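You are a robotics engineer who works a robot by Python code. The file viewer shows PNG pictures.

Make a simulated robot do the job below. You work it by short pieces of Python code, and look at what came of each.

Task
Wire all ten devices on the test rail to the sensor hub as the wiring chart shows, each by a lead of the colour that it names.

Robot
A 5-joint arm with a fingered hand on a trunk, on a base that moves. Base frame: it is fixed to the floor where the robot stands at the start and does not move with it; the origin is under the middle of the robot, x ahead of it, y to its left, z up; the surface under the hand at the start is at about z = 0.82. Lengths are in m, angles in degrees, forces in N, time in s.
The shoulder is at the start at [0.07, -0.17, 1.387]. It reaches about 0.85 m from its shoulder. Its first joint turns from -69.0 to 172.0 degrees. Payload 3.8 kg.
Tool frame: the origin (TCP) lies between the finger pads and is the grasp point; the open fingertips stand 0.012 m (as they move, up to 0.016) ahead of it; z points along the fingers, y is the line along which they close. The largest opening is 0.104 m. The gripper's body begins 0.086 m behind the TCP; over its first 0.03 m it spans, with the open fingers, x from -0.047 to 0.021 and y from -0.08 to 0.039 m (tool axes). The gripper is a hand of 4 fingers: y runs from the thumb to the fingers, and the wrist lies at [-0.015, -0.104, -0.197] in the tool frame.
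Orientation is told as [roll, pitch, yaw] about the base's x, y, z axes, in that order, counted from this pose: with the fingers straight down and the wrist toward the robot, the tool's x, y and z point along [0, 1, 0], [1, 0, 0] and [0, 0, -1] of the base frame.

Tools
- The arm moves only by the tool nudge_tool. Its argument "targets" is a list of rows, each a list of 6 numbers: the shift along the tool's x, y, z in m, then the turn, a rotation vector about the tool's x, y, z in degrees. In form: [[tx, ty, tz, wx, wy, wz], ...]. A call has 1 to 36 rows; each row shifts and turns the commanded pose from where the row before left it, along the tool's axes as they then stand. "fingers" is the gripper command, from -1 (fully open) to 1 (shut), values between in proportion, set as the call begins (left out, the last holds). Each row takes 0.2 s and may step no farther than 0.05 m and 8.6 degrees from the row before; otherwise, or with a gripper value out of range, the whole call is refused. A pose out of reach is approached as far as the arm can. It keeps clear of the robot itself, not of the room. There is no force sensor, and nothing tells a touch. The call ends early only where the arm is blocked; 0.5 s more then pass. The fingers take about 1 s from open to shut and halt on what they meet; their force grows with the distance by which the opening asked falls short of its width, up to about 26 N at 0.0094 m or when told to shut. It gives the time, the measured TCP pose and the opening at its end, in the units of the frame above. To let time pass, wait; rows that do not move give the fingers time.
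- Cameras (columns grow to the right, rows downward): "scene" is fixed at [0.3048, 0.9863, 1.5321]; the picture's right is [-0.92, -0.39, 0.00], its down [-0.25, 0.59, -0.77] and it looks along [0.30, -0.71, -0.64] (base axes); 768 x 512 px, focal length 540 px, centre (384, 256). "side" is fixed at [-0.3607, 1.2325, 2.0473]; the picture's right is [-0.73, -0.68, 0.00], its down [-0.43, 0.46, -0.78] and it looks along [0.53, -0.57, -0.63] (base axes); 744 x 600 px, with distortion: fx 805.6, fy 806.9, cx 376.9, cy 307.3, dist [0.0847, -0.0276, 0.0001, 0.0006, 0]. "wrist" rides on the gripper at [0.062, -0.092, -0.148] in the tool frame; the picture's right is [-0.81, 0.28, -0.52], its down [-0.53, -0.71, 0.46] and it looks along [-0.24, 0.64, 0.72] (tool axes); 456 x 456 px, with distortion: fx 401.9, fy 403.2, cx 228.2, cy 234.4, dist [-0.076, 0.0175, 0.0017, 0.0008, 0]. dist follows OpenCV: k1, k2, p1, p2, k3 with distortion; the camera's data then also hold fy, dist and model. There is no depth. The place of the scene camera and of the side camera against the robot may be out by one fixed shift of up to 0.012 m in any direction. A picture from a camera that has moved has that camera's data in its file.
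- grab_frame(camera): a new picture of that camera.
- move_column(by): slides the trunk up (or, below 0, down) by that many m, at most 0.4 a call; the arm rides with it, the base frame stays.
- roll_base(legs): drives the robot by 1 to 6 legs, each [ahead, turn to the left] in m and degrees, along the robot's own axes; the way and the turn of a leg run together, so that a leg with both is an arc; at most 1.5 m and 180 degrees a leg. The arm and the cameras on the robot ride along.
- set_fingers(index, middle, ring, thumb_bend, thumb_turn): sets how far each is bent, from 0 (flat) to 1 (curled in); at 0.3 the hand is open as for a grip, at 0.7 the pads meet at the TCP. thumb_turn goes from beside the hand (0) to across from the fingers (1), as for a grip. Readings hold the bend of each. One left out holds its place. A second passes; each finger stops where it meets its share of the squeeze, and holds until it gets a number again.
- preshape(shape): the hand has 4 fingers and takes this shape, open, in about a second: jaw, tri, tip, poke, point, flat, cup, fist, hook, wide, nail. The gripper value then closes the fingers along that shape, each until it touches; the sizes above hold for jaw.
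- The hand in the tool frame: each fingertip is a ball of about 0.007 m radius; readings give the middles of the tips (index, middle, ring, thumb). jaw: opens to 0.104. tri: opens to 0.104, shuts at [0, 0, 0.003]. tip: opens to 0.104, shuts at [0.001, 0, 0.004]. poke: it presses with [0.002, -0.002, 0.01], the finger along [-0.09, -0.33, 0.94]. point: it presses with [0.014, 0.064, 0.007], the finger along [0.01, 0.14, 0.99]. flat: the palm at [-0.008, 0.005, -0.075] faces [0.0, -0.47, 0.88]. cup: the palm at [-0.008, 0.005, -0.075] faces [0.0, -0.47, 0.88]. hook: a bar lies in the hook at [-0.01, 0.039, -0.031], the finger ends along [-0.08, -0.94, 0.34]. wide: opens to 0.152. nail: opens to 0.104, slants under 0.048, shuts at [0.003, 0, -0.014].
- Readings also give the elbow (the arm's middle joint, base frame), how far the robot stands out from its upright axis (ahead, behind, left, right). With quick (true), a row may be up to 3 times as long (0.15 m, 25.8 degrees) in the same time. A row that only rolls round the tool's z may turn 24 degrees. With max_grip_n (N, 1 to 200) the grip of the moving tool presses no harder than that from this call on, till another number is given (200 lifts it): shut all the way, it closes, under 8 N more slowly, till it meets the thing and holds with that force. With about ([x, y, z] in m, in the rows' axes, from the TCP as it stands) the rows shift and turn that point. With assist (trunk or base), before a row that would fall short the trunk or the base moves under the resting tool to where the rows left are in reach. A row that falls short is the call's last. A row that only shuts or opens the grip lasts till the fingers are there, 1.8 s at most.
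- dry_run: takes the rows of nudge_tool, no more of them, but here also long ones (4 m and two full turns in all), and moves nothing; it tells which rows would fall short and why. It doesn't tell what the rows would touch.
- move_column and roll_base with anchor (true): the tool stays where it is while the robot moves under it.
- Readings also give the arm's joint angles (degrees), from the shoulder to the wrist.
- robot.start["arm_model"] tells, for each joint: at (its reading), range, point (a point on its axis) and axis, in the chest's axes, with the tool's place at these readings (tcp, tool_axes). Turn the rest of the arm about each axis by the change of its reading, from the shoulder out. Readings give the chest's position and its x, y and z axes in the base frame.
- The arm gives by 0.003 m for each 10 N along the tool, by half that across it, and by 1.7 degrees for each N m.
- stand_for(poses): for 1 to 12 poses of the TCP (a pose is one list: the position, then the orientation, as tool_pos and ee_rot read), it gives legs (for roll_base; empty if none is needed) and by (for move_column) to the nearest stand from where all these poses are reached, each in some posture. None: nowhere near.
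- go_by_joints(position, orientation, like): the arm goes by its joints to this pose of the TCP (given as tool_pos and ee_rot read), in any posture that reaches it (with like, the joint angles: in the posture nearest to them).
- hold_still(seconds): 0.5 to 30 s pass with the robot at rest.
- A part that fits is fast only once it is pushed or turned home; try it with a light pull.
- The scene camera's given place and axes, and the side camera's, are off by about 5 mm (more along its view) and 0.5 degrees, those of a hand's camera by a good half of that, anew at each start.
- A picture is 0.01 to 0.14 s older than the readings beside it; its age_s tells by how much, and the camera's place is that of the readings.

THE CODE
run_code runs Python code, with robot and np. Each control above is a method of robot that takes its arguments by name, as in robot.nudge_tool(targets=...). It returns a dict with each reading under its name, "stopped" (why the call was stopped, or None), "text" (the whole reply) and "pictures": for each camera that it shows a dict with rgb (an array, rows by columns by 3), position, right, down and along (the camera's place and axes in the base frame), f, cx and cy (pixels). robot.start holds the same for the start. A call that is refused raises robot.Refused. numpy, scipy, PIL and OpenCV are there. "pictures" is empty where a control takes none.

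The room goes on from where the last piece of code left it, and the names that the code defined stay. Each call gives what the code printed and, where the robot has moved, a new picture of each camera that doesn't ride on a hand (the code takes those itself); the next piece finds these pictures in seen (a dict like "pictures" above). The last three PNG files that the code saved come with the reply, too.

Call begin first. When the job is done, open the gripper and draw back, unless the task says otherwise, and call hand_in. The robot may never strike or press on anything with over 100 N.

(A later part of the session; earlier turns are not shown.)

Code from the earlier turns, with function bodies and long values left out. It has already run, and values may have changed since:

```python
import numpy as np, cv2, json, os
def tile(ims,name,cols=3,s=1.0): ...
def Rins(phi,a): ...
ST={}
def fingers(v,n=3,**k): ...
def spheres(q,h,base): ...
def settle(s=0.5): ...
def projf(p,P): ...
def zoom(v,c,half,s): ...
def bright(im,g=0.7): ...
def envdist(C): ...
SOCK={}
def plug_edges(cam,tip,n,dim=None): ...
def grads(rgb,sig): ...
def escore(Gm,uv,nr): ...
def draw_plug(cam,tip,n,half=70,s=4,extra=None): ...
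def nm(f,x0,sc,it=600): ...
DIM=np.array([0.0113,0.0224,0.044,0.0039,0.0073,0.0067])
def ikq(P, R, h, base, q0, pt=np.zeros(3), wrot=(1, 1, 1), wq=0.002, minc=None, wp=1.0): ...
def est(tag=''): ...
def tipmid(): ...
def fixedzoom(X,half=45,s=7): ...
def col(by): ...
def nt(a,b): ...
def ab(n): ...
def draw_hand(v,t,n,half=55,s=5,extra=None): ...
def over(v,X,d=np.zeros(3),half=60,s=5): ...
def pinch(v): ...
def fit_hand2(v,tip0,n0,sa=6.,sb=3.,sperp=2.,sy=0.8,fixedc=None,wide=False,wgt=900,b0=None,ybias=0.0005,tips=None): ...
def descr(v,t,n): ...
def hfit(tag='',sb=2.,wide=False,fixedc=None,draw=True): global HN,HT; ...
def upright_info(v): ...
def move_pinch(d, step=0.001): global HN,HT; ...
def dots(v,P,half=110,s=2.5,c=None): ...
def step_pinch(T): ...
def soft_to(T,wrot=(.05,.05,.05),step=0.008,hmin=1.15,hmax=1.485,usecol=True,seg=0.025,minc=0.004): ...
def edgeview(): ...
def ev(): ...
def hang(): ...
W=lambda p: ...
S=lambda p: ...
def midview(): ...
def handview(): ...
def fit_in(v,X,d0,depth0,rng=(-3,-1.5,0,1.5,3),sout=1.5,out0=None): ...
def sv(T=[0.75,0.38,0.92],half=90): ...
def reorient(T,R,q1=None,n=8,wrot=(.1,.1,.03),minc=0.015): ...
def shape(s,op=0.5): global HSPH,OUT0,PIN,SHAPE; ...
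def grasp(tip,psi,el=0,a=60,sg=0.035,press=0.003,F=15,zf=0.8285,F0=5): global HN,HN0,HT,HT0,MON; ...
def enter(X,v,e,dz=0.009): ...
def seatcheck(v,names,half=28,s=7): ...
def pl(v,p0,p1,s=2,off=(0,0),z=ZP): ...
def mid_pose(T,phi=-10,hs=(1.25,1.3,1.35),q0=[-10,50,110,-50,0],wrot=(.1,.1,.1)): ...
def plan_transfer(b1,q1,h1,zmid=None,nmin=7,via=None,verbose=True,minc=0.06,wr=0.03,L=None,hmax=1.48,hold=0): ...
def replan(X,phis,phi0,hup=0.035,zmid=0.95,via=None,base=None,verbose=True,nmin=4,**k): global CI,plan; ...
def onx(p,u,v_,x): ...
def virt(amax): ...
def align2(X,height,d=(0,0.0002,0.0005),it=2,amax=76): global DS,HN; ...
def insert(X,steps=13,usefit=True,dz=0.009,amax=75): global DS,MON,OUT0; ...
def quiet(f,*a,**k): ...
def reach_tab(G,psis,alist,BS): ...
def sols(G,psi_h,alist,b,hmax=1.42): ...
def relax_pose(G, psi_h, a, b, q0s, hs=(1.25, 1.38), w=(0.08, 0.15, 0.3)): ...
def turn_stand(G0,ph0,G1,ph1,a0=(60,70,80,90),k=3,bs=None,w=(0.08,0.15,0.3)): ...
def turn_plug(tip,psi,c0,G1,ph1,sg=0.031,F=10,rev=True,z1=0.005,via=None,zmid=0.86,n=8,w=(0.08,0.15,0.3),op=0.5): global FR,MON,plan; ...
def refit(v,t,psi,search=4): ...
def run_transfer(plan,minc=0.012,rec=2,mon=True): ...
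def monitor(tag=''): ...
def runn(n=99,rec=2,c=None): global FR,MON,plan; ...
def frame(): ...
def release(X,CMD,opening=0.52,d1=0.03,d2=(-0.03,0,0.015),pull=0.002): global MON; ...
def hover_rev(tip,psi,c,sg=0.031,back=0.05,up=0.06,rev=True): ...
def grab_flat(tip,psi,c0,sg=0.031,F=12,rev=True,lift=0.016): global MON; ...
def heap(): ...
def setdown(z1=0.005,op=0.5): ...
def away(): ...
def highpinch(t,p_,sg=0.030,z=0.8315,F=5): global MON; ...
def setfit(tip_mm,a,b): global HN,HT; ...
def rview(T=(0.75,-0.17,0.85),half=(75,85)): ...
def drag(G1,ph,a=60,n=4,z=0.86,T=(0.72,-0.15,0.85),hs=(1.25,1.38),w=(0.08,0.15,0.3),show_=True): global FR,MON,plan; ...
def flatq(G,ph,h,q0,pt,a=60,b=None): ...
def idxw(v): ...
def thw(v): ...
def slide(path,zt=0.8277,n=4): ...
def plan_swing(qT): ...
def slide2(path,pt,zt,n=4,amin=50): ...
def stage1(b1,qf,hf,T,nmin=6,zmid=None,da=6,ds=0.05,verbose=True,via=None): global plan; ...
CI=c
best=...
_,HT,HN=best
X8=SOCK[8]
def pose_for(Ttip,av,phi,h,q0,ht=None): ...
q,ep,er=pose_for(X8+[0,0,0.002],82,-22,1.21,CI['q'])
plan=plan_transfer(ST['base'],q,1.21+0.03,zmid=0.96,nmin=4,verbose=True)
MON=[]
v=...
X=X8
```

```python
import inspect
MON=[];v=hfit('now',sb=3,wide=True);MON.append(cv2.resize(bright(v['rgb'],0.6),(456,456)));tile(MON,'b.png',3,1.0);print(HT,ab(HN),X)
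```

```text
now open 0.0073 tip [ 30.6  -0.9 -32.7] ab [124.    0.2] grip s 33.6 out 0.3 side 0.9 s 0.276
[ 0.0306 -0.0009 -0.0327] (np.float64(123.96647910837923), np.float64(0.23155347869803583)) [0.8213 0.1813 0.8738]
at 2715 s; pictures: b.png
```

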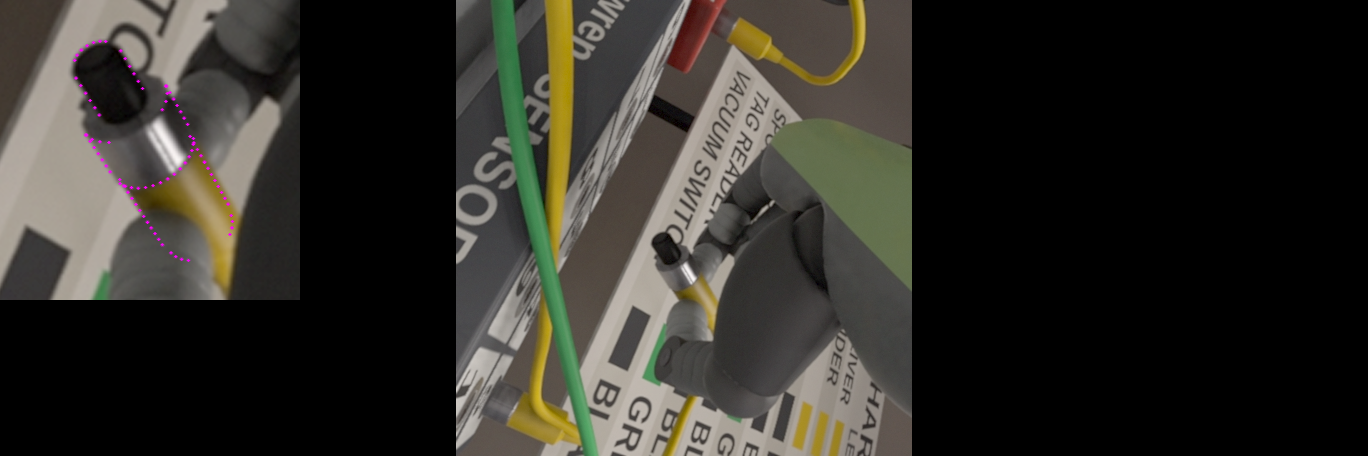

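```python
z=fixedzoom(np.array([0.78,0.17,0.89]),110);tile([cv2.resize(x,(700,700),interpolation=cv2.INTER_CUBIC) for x in z],'a.png',2,1.0)
print(v['Pm'],v['position'],np.round(v['Rm'],2),pinch(v),v['Pm']+v['Rm']@HT)
```

```text
[0.8585 0.1733 0.9311] [0.6894 0.1158 0.8905] [[-0.13  0.21  0.97]
 [ 0.06  0.98 -0.21]
 [-0.99  0.03 -0.14]] [0.8441 0.1745 0.9304] [0.8227 0.181  0.9052]
at 2715 s; pictures: a.png
```

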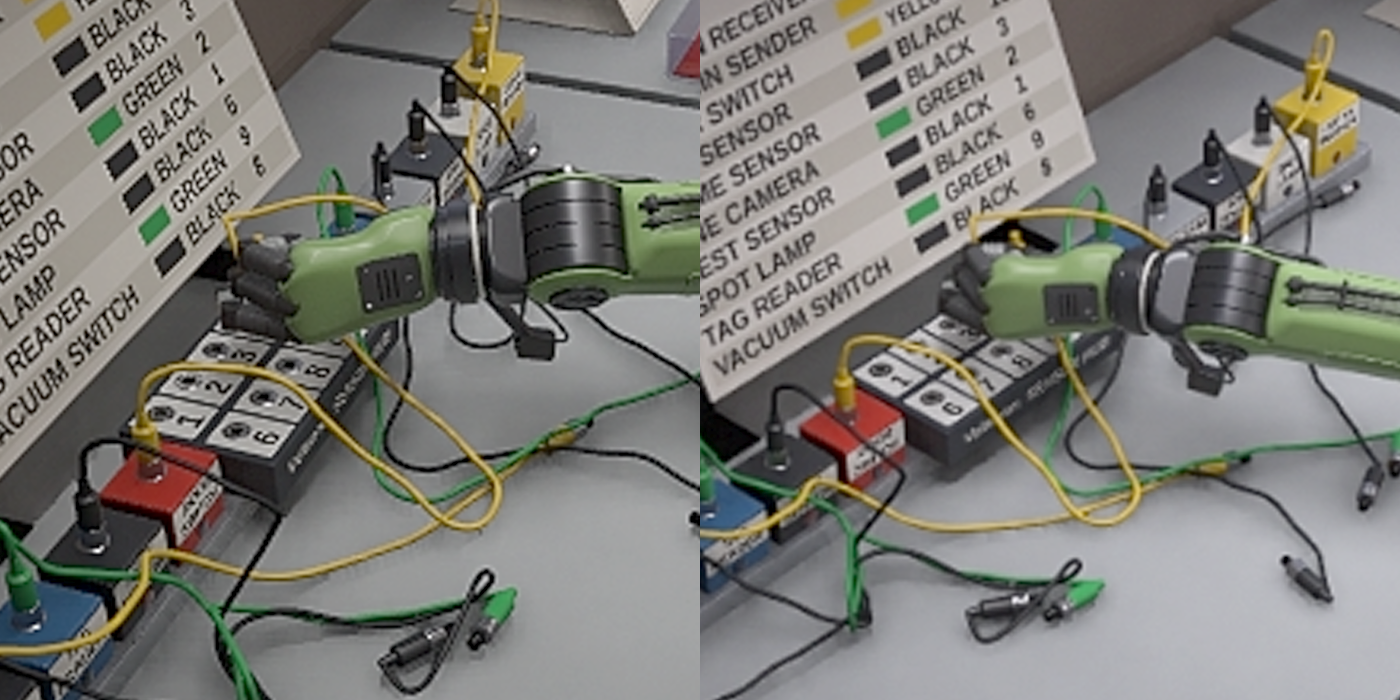

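```python
MON=[];col(-0.024);settle();v=hfit('low',sb=3,wide=True);tipw=v['Pm']+v['Rm']@HT;print(tipw-X,v['Rm']@HN,v['position'])
MON.append(cv2.resize(over(v,X,np.array([0,0.0002,0.0005]),60,3.5),(420,420)));MON.append(cv2.resize(bright(v['rgb'],0.6),(456,456)));tile(MON,'b.png',3,1.0)
```

```text
low open 0.0073 tip [ 31.3  -2.  -32.8] ab [123.6  -1.3] grip s 34.2 out 0.4 side 0.7 s 0.210
[ 0.0013 -0.0021  0.0073] [-0.6488  0.1403 -0.7479] [0.6898 0.115  0.8671]
at 2716 s; pictures: scene, side, b.png
```

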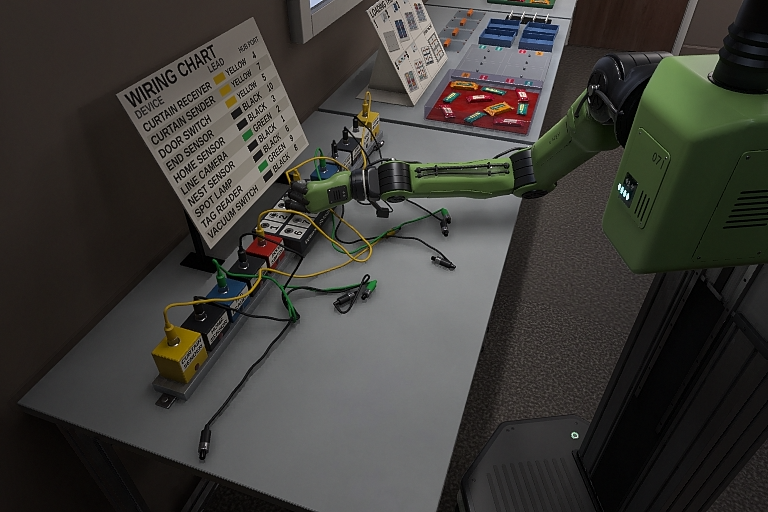

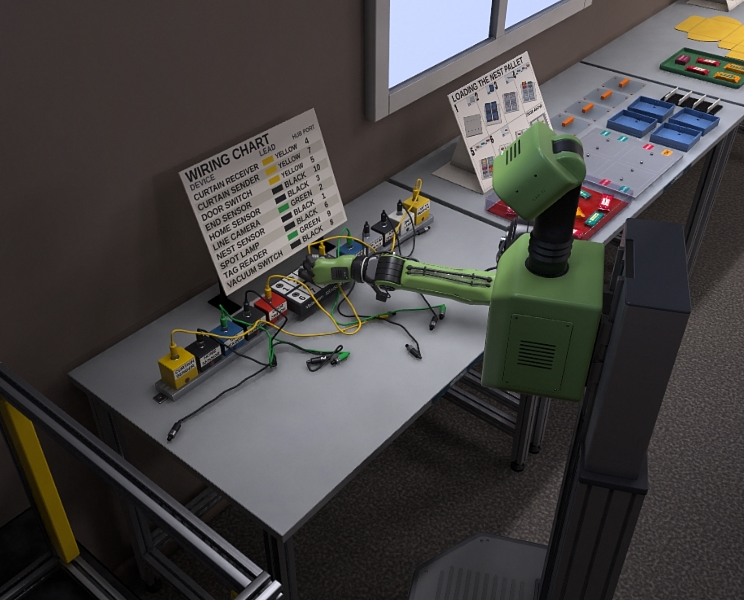

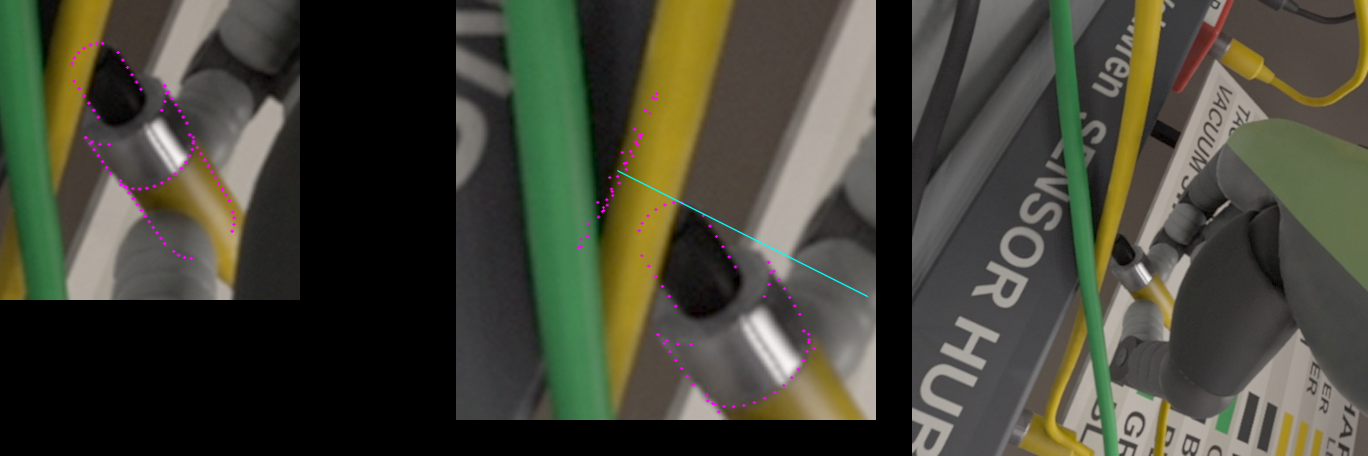

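```python
setfit([30.6,-0.9,-32.7],124,0.2);MON=[]
v=est();tipw=v['Pm']+v['Rm']@HT;print(tipw-X)
move_pinch(np.r_[(X-tipw)[:2]+[-0.0005,0.0002],0]);col(-0.0095);settle();v=hfit('in',sb=2);print((v['Pm']+v['Rm']@HT-X)*1000,pinch(v)-X)
tile(MON,'b.png',4,1.0)
```

```text
[ 0.0017 -0.0011  0.008 ]
in open 0.0074 tip [ 30.4  -3.4 -30.2] ab [123.1  -2. ] grip s 32.0 out 1.4 side -0.8 s 0.176
[-0.0088 -3.0341 -1.764 ] [ 0.0198 -0.0061  0.0232]
at 2721 s; pictures: scene, side, b.png
```

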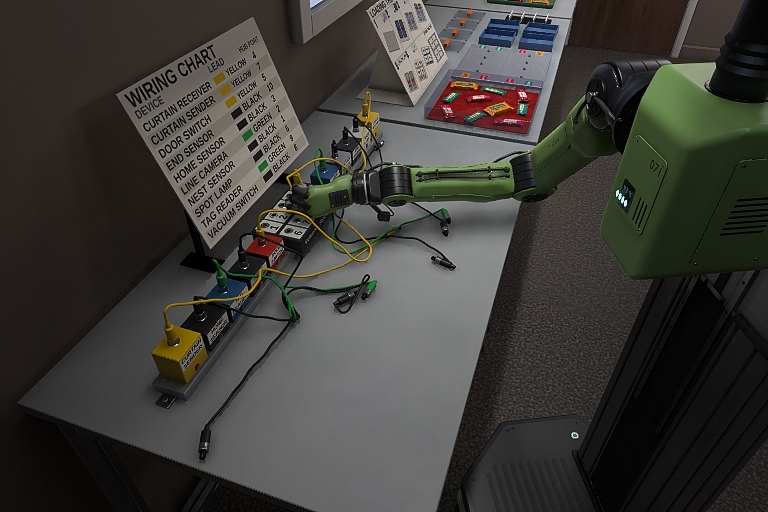

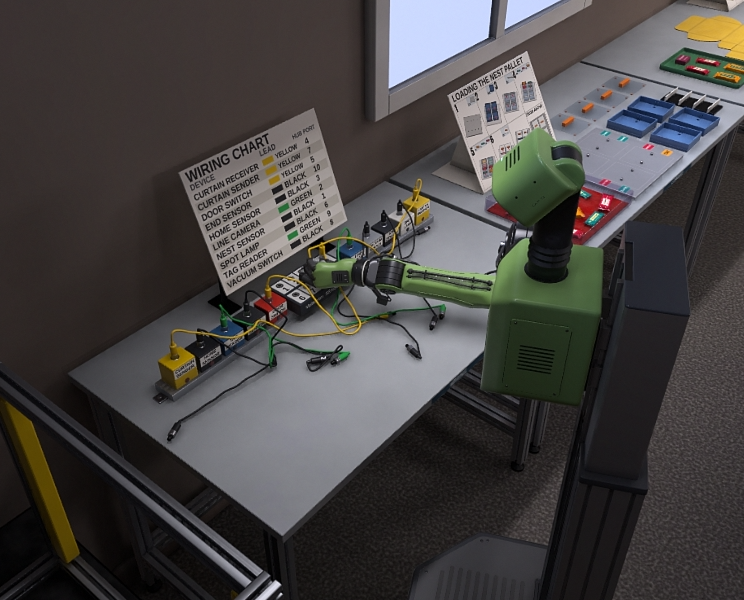

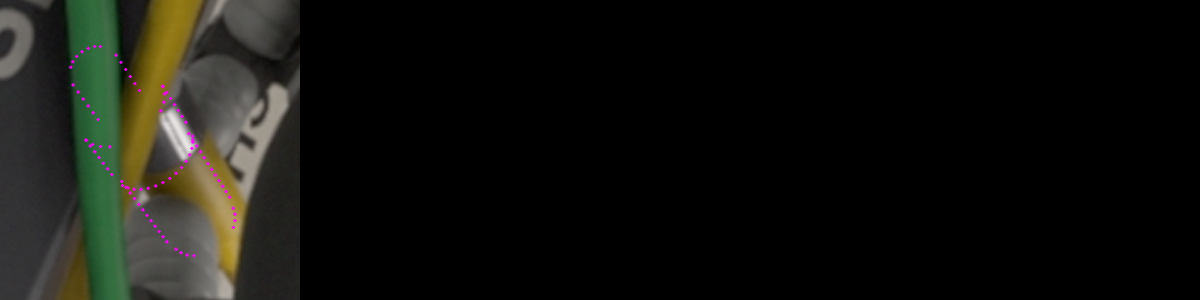

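```python
print(ST['r']['fingertips'],ST['r']['opening'])
setfit([30.6,-0.9,-32.7],124,0.2);MON=[]
u_=np.array([0.977,-0.21,0]);Rr=0.0336
def arcp(t): t=np.radians(t);return Rr*(np.sin(t)*u_+np.cos(t)*np.array([0,0,1.]))
for t0_,t1_ in ((42,34),(34,26),(26,18)):
    r=move_pinch(arcp(t1_)-arcp(t0_)+[0,0,-0.0004]);settle();v=est();print(r['stopped'],np.round((pinch(v)-X)*1000,1),ST['r']['opening'],ST['r']['fingertips'])
    MON.append(bright(zoom(v,projf(v,pinch(v)+[-0.01,0,-0.015])[0],70,3)[0],0.6))
tile(MON,'b.png',4,1.0)
```

```text
[[0.0029, 0.0105, -0.0125], [-0.0086, -0.0014, -0.0596], [-0.0247, -0.0056, -0.0651], [0.0028, -0.0136, -0.0153]] 0.0074
None [17.  -4.5 26. ] 0.0074 [[0.0029, 0.0105, -0.0125], [-0.0086, -0.0014, -0.0596], [-0.0247, -0.0056, -0.0651], [0.0028, -0.0136, -0.0153]]
None [12.5 -4.3 28.8] 0.0074 [[0.0029, 0.0105, -0.0125], [-0.0086, -0.0014, -0.0596], [-0.0247, -0.0056, -0.0651], [0.0028, -0.0136, -0.0153]]
None [ 8.7 -2.9 27.5] 0.0074 [[0.0029, 0.0105, -0.0125], [-0.0086, -0.0014, -0.0596], [-0.0247, -0.0056, -0.0651], [0.0048, -0.0132, -0.0151]]
at 2726 s; pictures: scene, side, b.png
```

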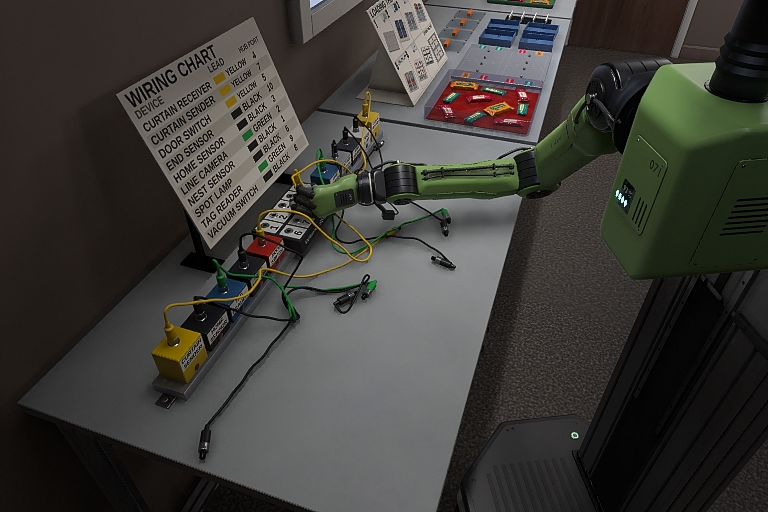

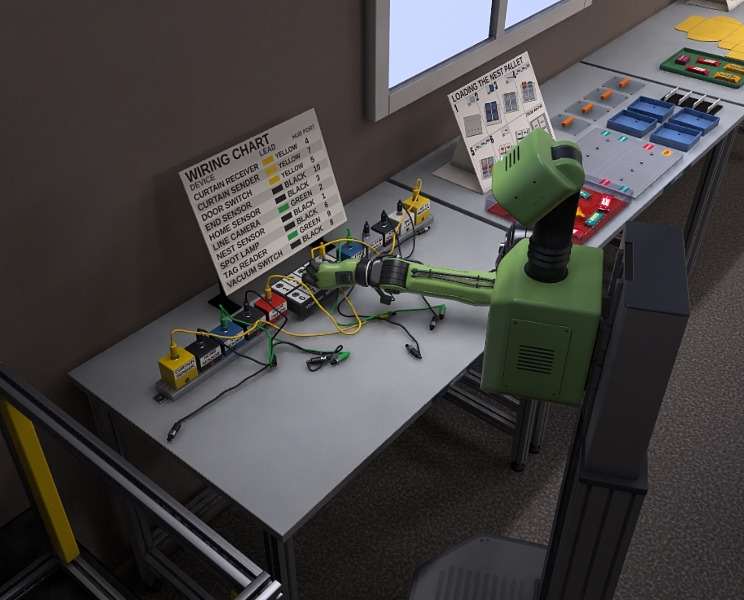

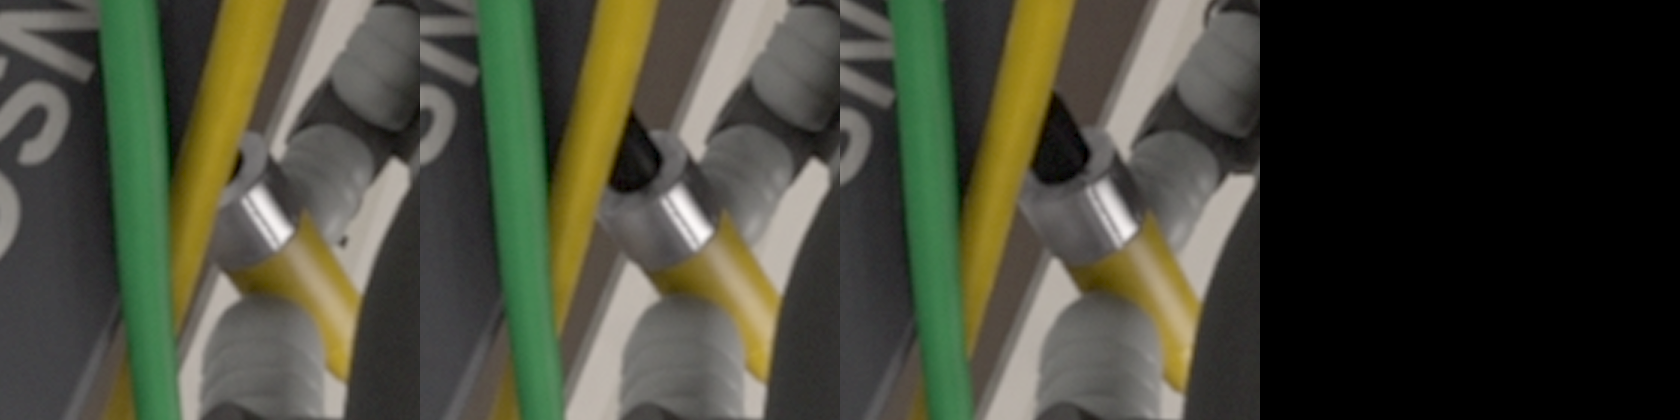

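```python
print(DIM);MON=[]
v=est();tipw=v['Pm']+v['Rm']@HT;print((tipw-X)*1000)
move_pinch([0,0,0.003]);move_pinch(np.r_[(X-tipw)[:2]+[0.0,0.0003],0]);settle();v=est();tipw=v['Pm']+v['Rm']@HT;print((tipw-X)*1000)
move_pinch(X+[-0.0012,0.0005,-0.003]-tipw);settle()
def lk_():
    v=est();print(np.round((pinch(v)-X)*1000,1),np.round((v['Pm']+v['Rm']@HT-X)*1000,1),ST['r']['opening'],ST['r']['fingertips'][0],ST['r']['fingertips'][3])
    MON.append(bright(zoom(v,projf(v,pinch(v)+[-0.01,0,-0.015])[0],70,3)[0],0.6));return v
lk_()
for k in range(2):
    r=move_pinch(-0.004*u_+[0,0,0.001]);settle();v=lk_()
tile(MON,'b.png',4,1.0)
```

```text
[0.0113 0.0224 0.044  0.0039 0.0073 0.0067]
[-13.0562   2.1086   3.5863]
[0.2021 0.3959 7.918 ]
[19.2 -5.5 22.1] [-2.4  0.5 -3.3] 0.0072 [0.0029, 0.0105, -0.0125] [0.0017, -0.0137, -0.0155]
[14.7 -4.5 23.5] [-6.3  1.3 -1.9] 0.0059 [0.0044, 0.0093, -0.0135] [0.0007, -0.0129, -0.0155]
[12.4 -1.6 22.9] [-9.   4.1  1.1] 0.0053 [0.0088, 0.0084, -0.0127] [0.0033, -0.0122, -0.0146]
at 2739 s; pictures: scene, side, b.png
```

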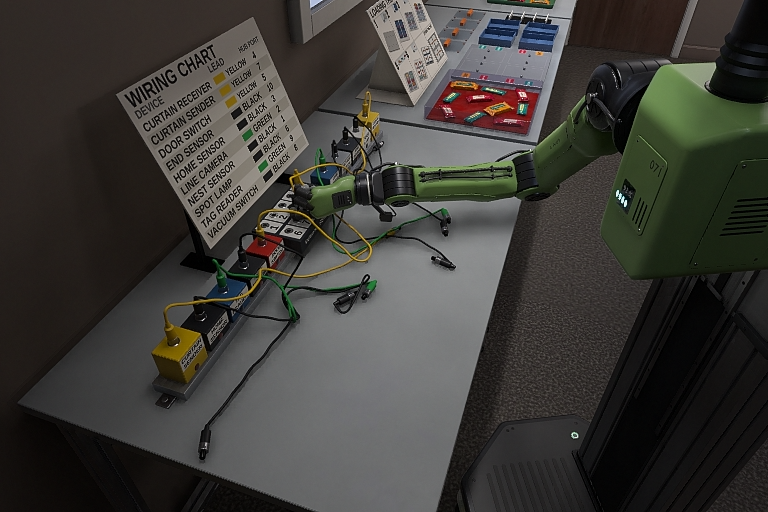

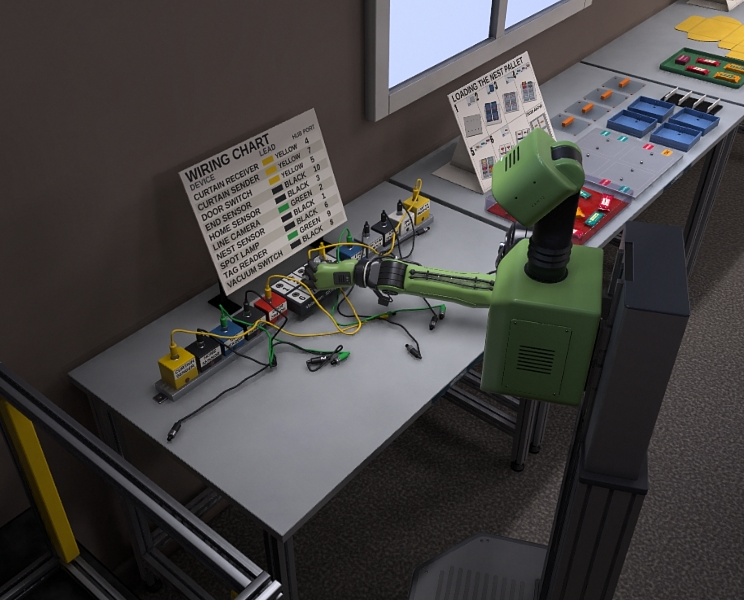

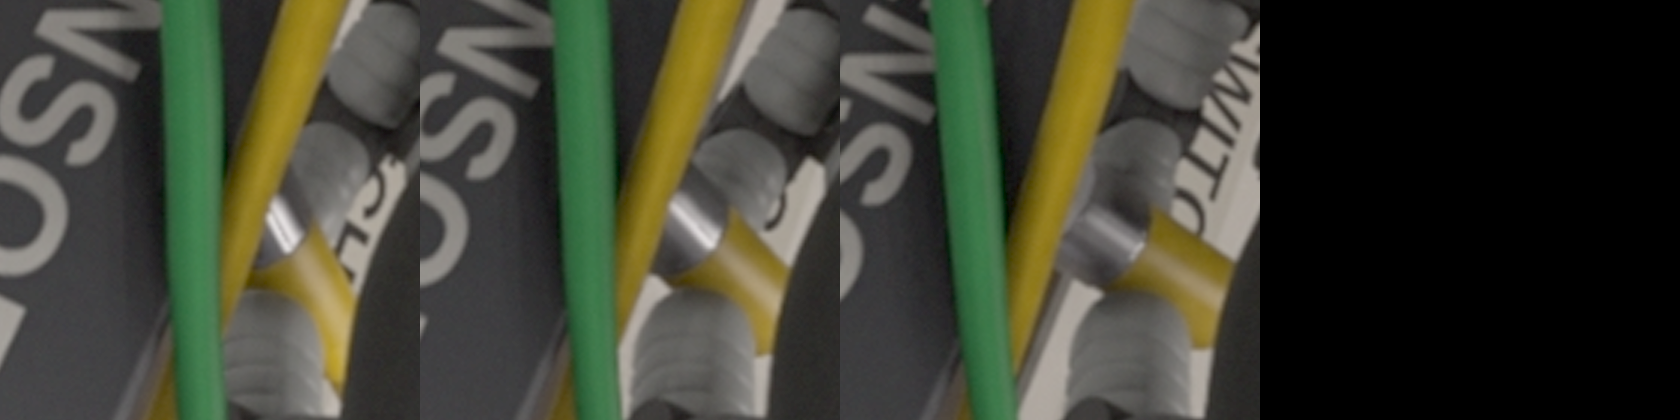

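```python
MON=[];v=est()
res=[]
for a_ in (85,95,105,115):
    n=nt(a_,0);t=v['Rm'].T@(X+[0,0,-0.003]-v['Pm'])
    t2,n2,s_=fit_hand2(v,t,n,sa=10,sb=8,sperp=4,sy=3,wide=False);print(a_,descr(v,t2,n2),'%.3f'%s_,np.round((v['Pm']+v['Rm']@t2-X)*1000,1),np.round(v['Rm']@n2,2));MON.append(draw_hand(v,t2,n2,60,3.5))
MON.append(cv2.resize(bright(v['rgb'],0.6),(420,420)))
MON+=[cv2.resize(x,(420,420)) for x in fixedzoom(X+[0,0,0.03],30)]
tile(MON,'b.png',4,1.0)
```

```text
85 tip [ 31.2  -1.5 -23. ] ab [92.8  4. ] grip s 25.6 out -8.1 side -1.4 0.158 [ 0.   1.4 -1.8] [-0.16  0.13 -0.98]
95 tip [ 30.9  -1.7 -24.6] ab [104.2  -2. ] grip s 26.7 out -4.5 side 1.1 0.168 [-1.5  1.5 -1.2] [-0.37  0.06 -0.93]
105 tip [ 29.1   2.2 -21.1] ab [112.1  11.5] grip s 24.5 out 1.8 side -0.8 0.154 [2.9 4.6 0.2] [-0.43  0.31 -0.85]
115 tip [ 27.7   0.5 -24.8] ab [125.7   4.7] grip s 24.2 out 3.6 side 0.4 0.155 [-0.9  3.5  2. ] [-0.65  0.23 -0.72]
at 2739 s; pictures: b.png
```

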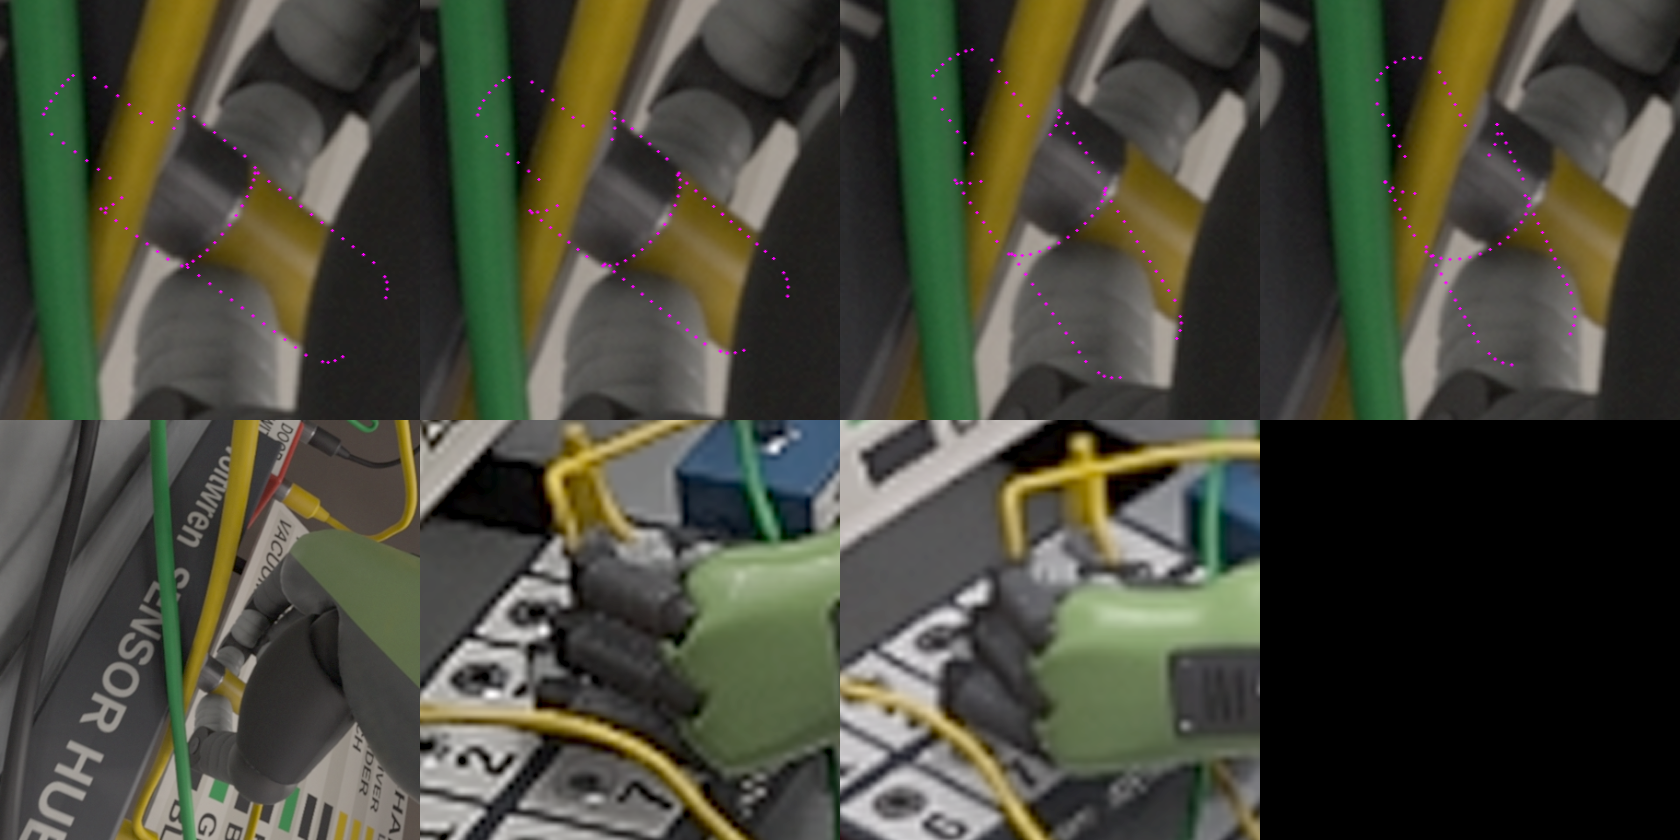

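```python
def fit_piv(v,X,tilt0=(0,0),d0=0.003,sxy=1.0,st=10):
    # plug with its nose in the mouth of X, any tilt
    g1=grads(v['rgb'],0.8);g2=grads(v['rgb'],1.6)
    def un(x):
        n=-np.array([np.tan(np.radians(x[0])),np.tan(np.radians(x[1])),1.]);n/=np.linalg.norm(n);return X+[x[3]/1000,x[4]/1000,0]+n*x[2]/1000,n
    m=pinch(v);yt=v['Rm'][:,1]
    def f(x,g):
        t,n=un(x);e=plug_edges(v,t,n);k=(e[2]!=0)&(e[2]!=3);d=t-m;G_=d-(d@n)*n
        return -escore(g,e[0][k],e[1][k])+((x[3]**2+x[4]**2)/sxy**2+((x[0]-tilt0[0])/st)**2+((x[1]-tilt0[1])/st)**2+(G_@yt*1000/1.0)**2)/900
    S_=sorted([(f(x,g2),x) for x in [np.array([tilt0[0]+a,tilt0[1]+b,d0*1000+c,0,0.]) for a in range(-12,13,4) for b in (-5,0,5) for c in (-3,-1.5,0,1.5,3)]],key=lambda s:s[0])
    best=min((nm(lambda x:f(x,g1),nm(lambda x:f(x,g2),x,[3,3,1,.5,.5],120).x,[2,2,.5,.5,.5],250) for _,x in S_[:3]),key=lambda s:s.fun)
    t,n=un(best.x);tt,nn=v['Rm'].T@(t-v['Pm']),v['Rm'].T@n
    print('tilt',np.round(best.x[:2],1),'depth %.1f'%best.x[2],'off',np.round(best.x[3:],1),'|',descr(v,tt,nn),'sc %.2f'%-best.fun,'open',ST['r']['opening'],'pinch',np.round((m-X)*1000,1));MON.append(draw_plug(v,t,n,60,3.5));return best.x,tt,nn
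MON=[];x,tt,nn=fit_piv(v,X,(15,-5))
for k in range(2):
    r=move_pinch(-0.002*u_+[0,0,0.0000]);settle();v=est();x,tt,nn=fit_piv(v,X,(x[0]-4,x[1]),x[2]/1000)
    if ST['r']['opening']<0.004: break
tile(MON,'b.png',4,1.0)
```

```text
tilt [19.7 -1.9] depth 1.4 off [-0.8  0.7] | tip [ 30.9  -2.3 -24.2] ab [102.1  -3.4] grip s 26.5 out -5.1 side 1.1 sc 0.17 open 0.0053 pinch [12.2 -2.  21.9]
tilt [12.5 -3.6] depth 2.9 off [-0.4 -0.4] | tip [ 31.6  -1.3 -21.5] ab [95.2 -0.3] grip s 28.0 out -4.7 side 1.4 sc 0.17 open 0.0053 pinch [ 9.3 -4.1 23.3]
tilt [ 6.1 -5.4] depth 3.4 off [ 0.2 -0.5] | tip [ 31.9  -0.6 -19.7] ab [89.2  2.7] grip s 27.7 out -5.7 side 0.6 sc 0.16 open 0.0053 pinch [ 8.2 -4.4 23.3]
at 2742 s; pictures: scene, side, b.png
```

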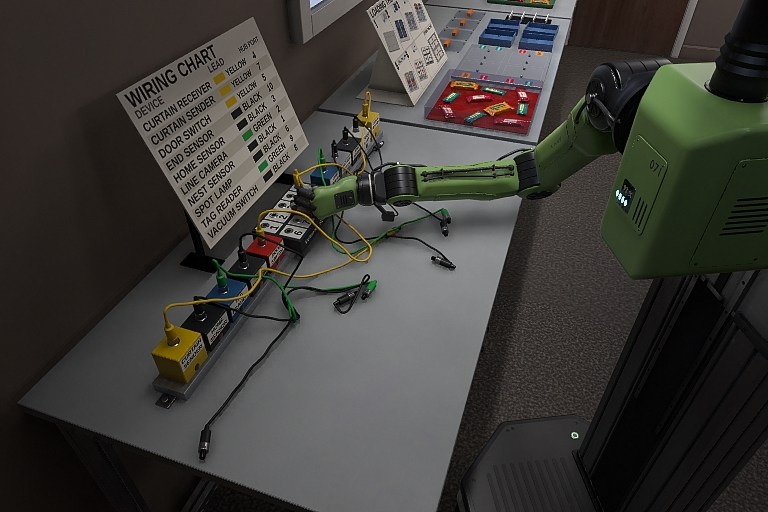

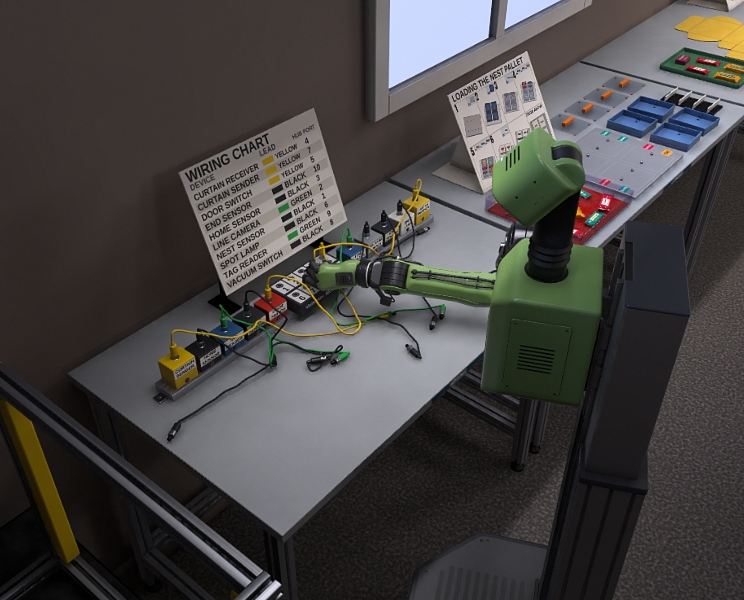

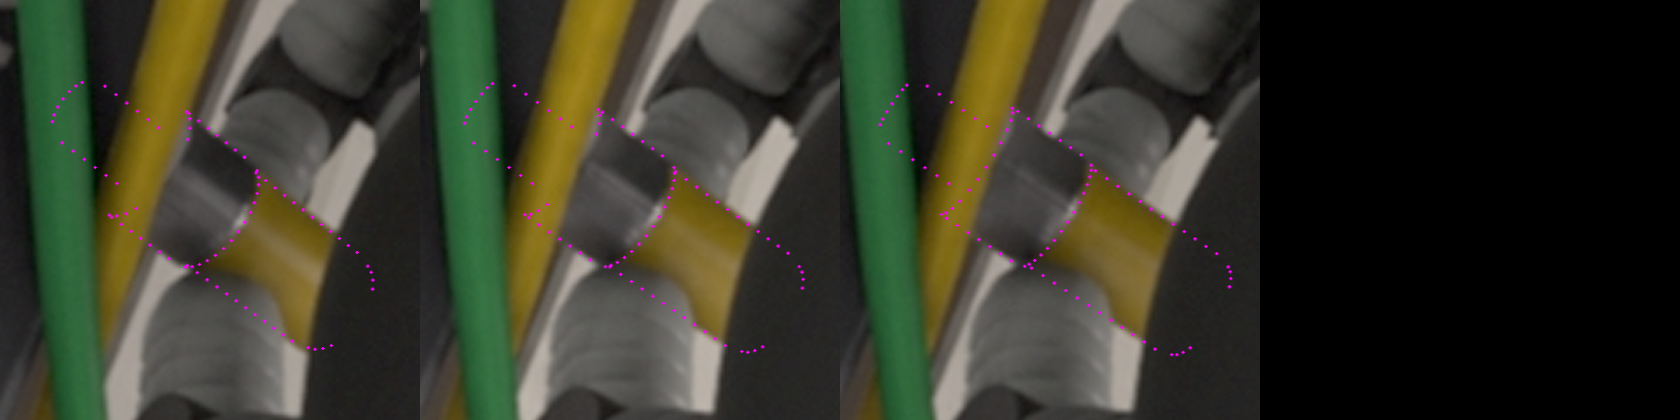

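```python
MON=[]
for k in range(4):
    lat=-0.8*np.r_[np.tan(np.radians(x[:2]))*0.024,0];nl=np.linalg.norm(lat)
    if nl>0.002: lat*=0.002/nl
    dn=min(0.0015,max(0,(6.3-x[2])/1000))
    r=move_pinch(lat+[0,0,-dn]);settle();v=est();x,tt,nn=fit_piv(v,X,(x[0]*0.5,x[1]*0.5),x[2]/1000+dn,st=6);print('   ',ST['r']['fingertips'][0],ST['r']['fingertips'][3])
    if ST['r']['opening']<0.004 or (x[2]>5.8 and np.hypot(*x[:2])<3): break
tile(MON,'b.png',4,1.0)
```

```text
tilt [ 2.2 -0.6] depth 2.3 off [-0.3 -0.3] | tip [ 29.4  -2.2 -17.9] ab [84.6 -1.3] grip s 24.7 out -6.0 side 0.8 sc 0.15 open 0.0052 pinch [ 6.3 -2.4 22.1]
    [0.0044, 0.0082, -0.0135] [0.004, -0.0131, -0.015]
tilt [-0.1  1.7] depth 4.3 off [-0.2 -0.1] | tip [ 31.2  -2.8 -16.4] ab [82.  -3.2] grip s 26.9 out -6.0 side 0.8 sc 0.15 open 0.0051 pinch [ 5.5 -1.3 22.7]
    [0.0044, 0.0082, -0.0135] [0.003, -0.0123, -0.015]
tilt [-2.2  1.5] depth 4.6 off [-0.2 -0.1] | tip [ 30.8  -2.7 -15.9] ab [80.  -2.7] grip s 26.4 out -6.4 side 0.6 sc 0.15 open 0.0051 pinch [ 5.2 -1.2 22. ]
    [0.0044, 0.0082, -0.0135] [0.003, -0.0123, -0.015]
tilt [-1.9  2.1] depth 5.9 off [-1.1  0.2] | tip [ 30.6  -2.  -18.2] ab [80.1 -3.3] grip s 25.8 out -7.7 side 1.6 sc 0.15 open 0.0044 pinch [ 5.5 -2.  20.2]
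    [0.0047, 0.0072, -0.0138] [0.0029, -0.0115, -0.0163]
at 2746 s; pictures: scene, side, b.png
```

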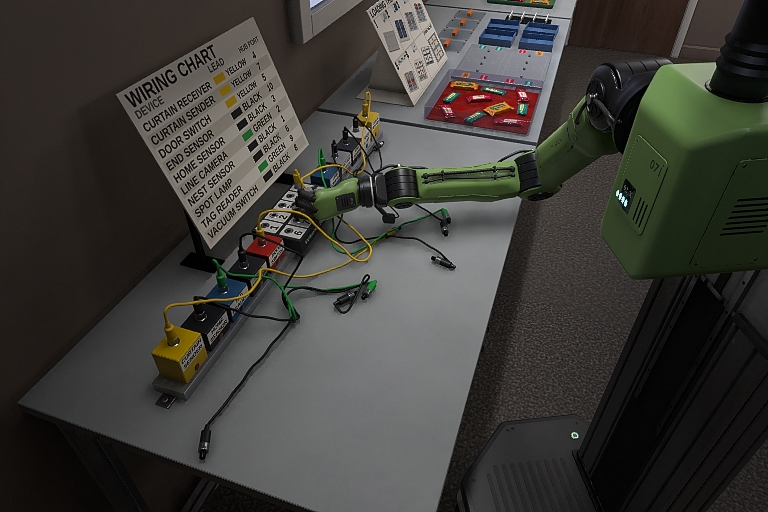

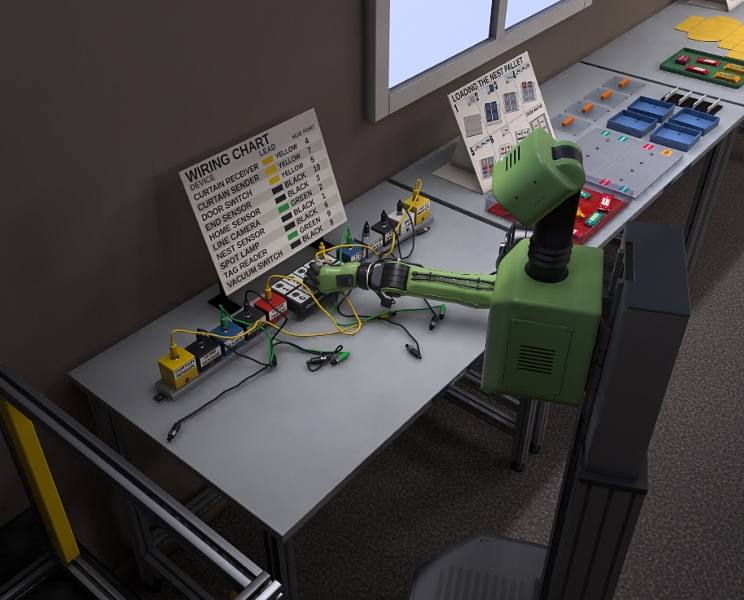

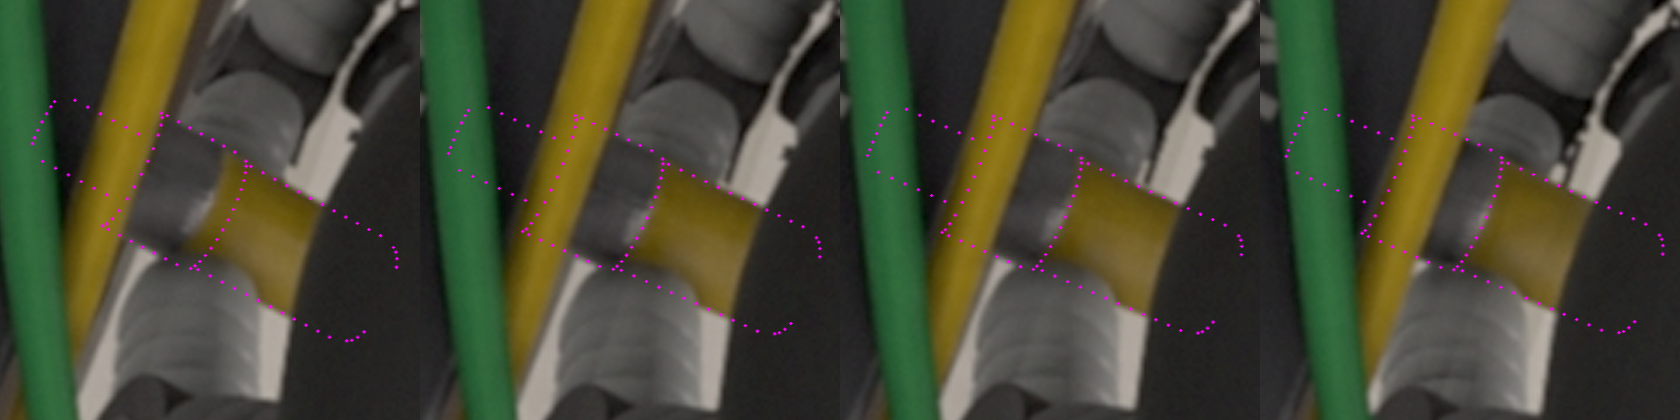

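```python
MON=[];move_pinch([0.0005,-0.0005,-0.0007]);settle();fingers(0.66,5);settle();v=est();x,tt,nn=fit_piv(v,X,(0,0),0.006,st=6);print(ST['r']['fingertips'])
MON+=[cv2.resize(x_,(420,420)) for x_ in fixedzoom(X+[0,0,0.03],30)]
tile(MON,'b.png',4,1.0)
```

```text
tilt [13.5 -4.4] depth 7.2 off [-0.   1.4] | tip [ 28.7  -0.8 -19. ] ab [96.3  0.4] grip s 25.5 out -1.7 side -1.2 sc 0.14 open 0.0185 pinch [ 6.   1.  17.3]
[[0.0033, 0.0171, -0.014], [-0.0089, -0.0025, -0.0471], [-0.0253, -0.0073, -0.0553], [0.0038, -0.0168, -0.0151]]
at 2750 s; pictures: scene, side, b.png
```

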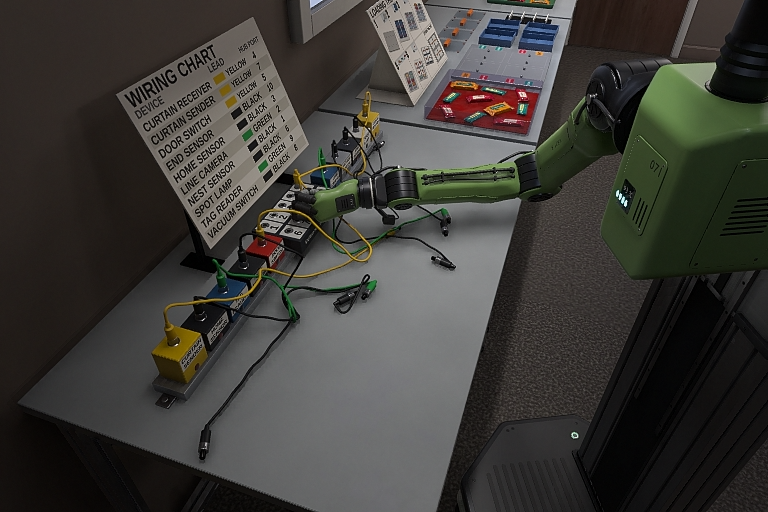

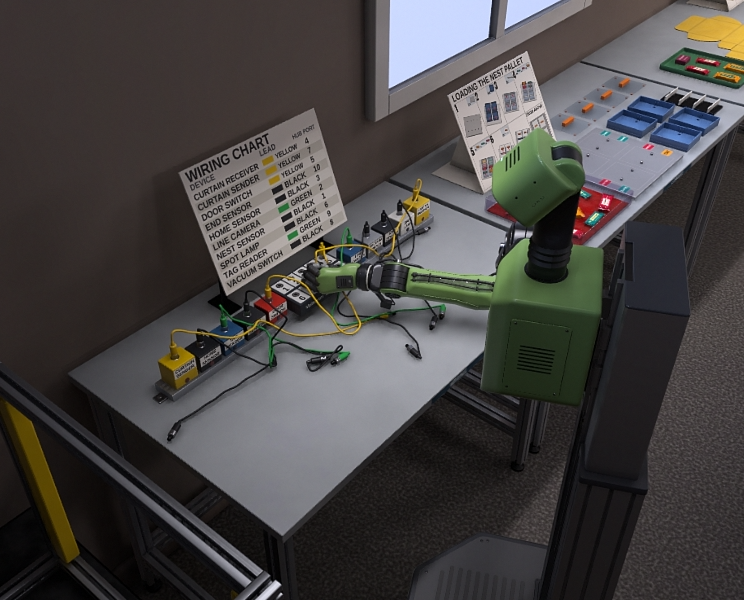

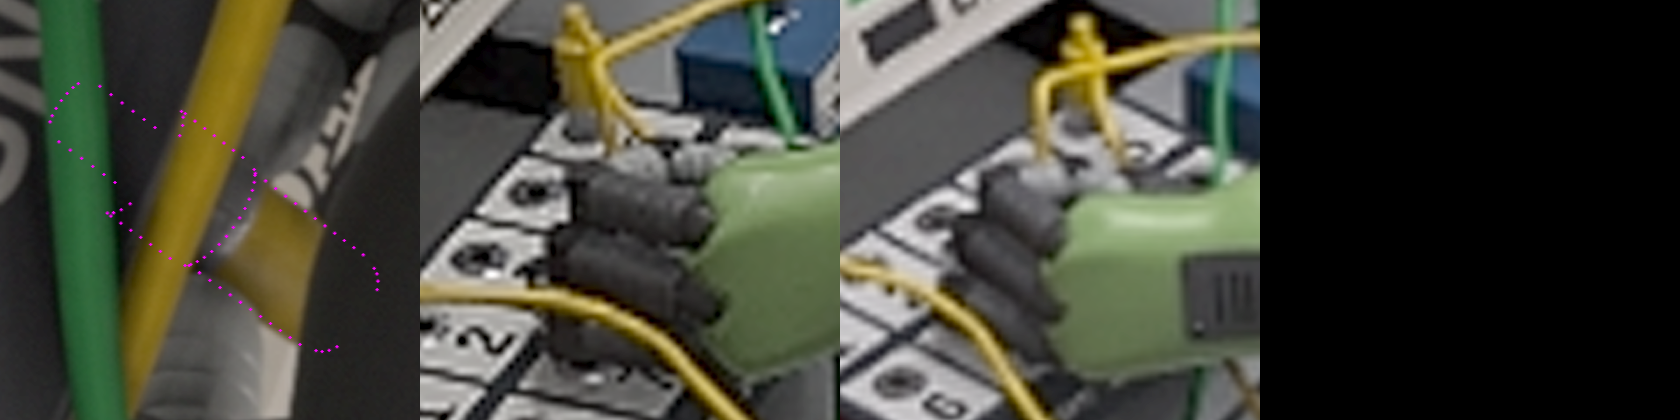

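```python
MON=[];col(0.011);settle();v=est();x,tt,nn=fit_piv(v,X,(8,0),0.007,st=8);MON.append(cv2.resize(bright(v['rgb'],0.6),(420,420)))
tile(MON,'b.png',4,1.0)
```

```text
tilt [ 8.3 -1.8] depth 6.0 off [0.  0.1] | tip [ 37.1  -1.9 -17.4] ab [90.8 -1.2] grip s 34.7 out -2.2 side -1.3 sc 0.21 open 0.0186 pinch [ 6.6  0.2 28.1]
at 2752 s; pictures: scene, side, b.png
```

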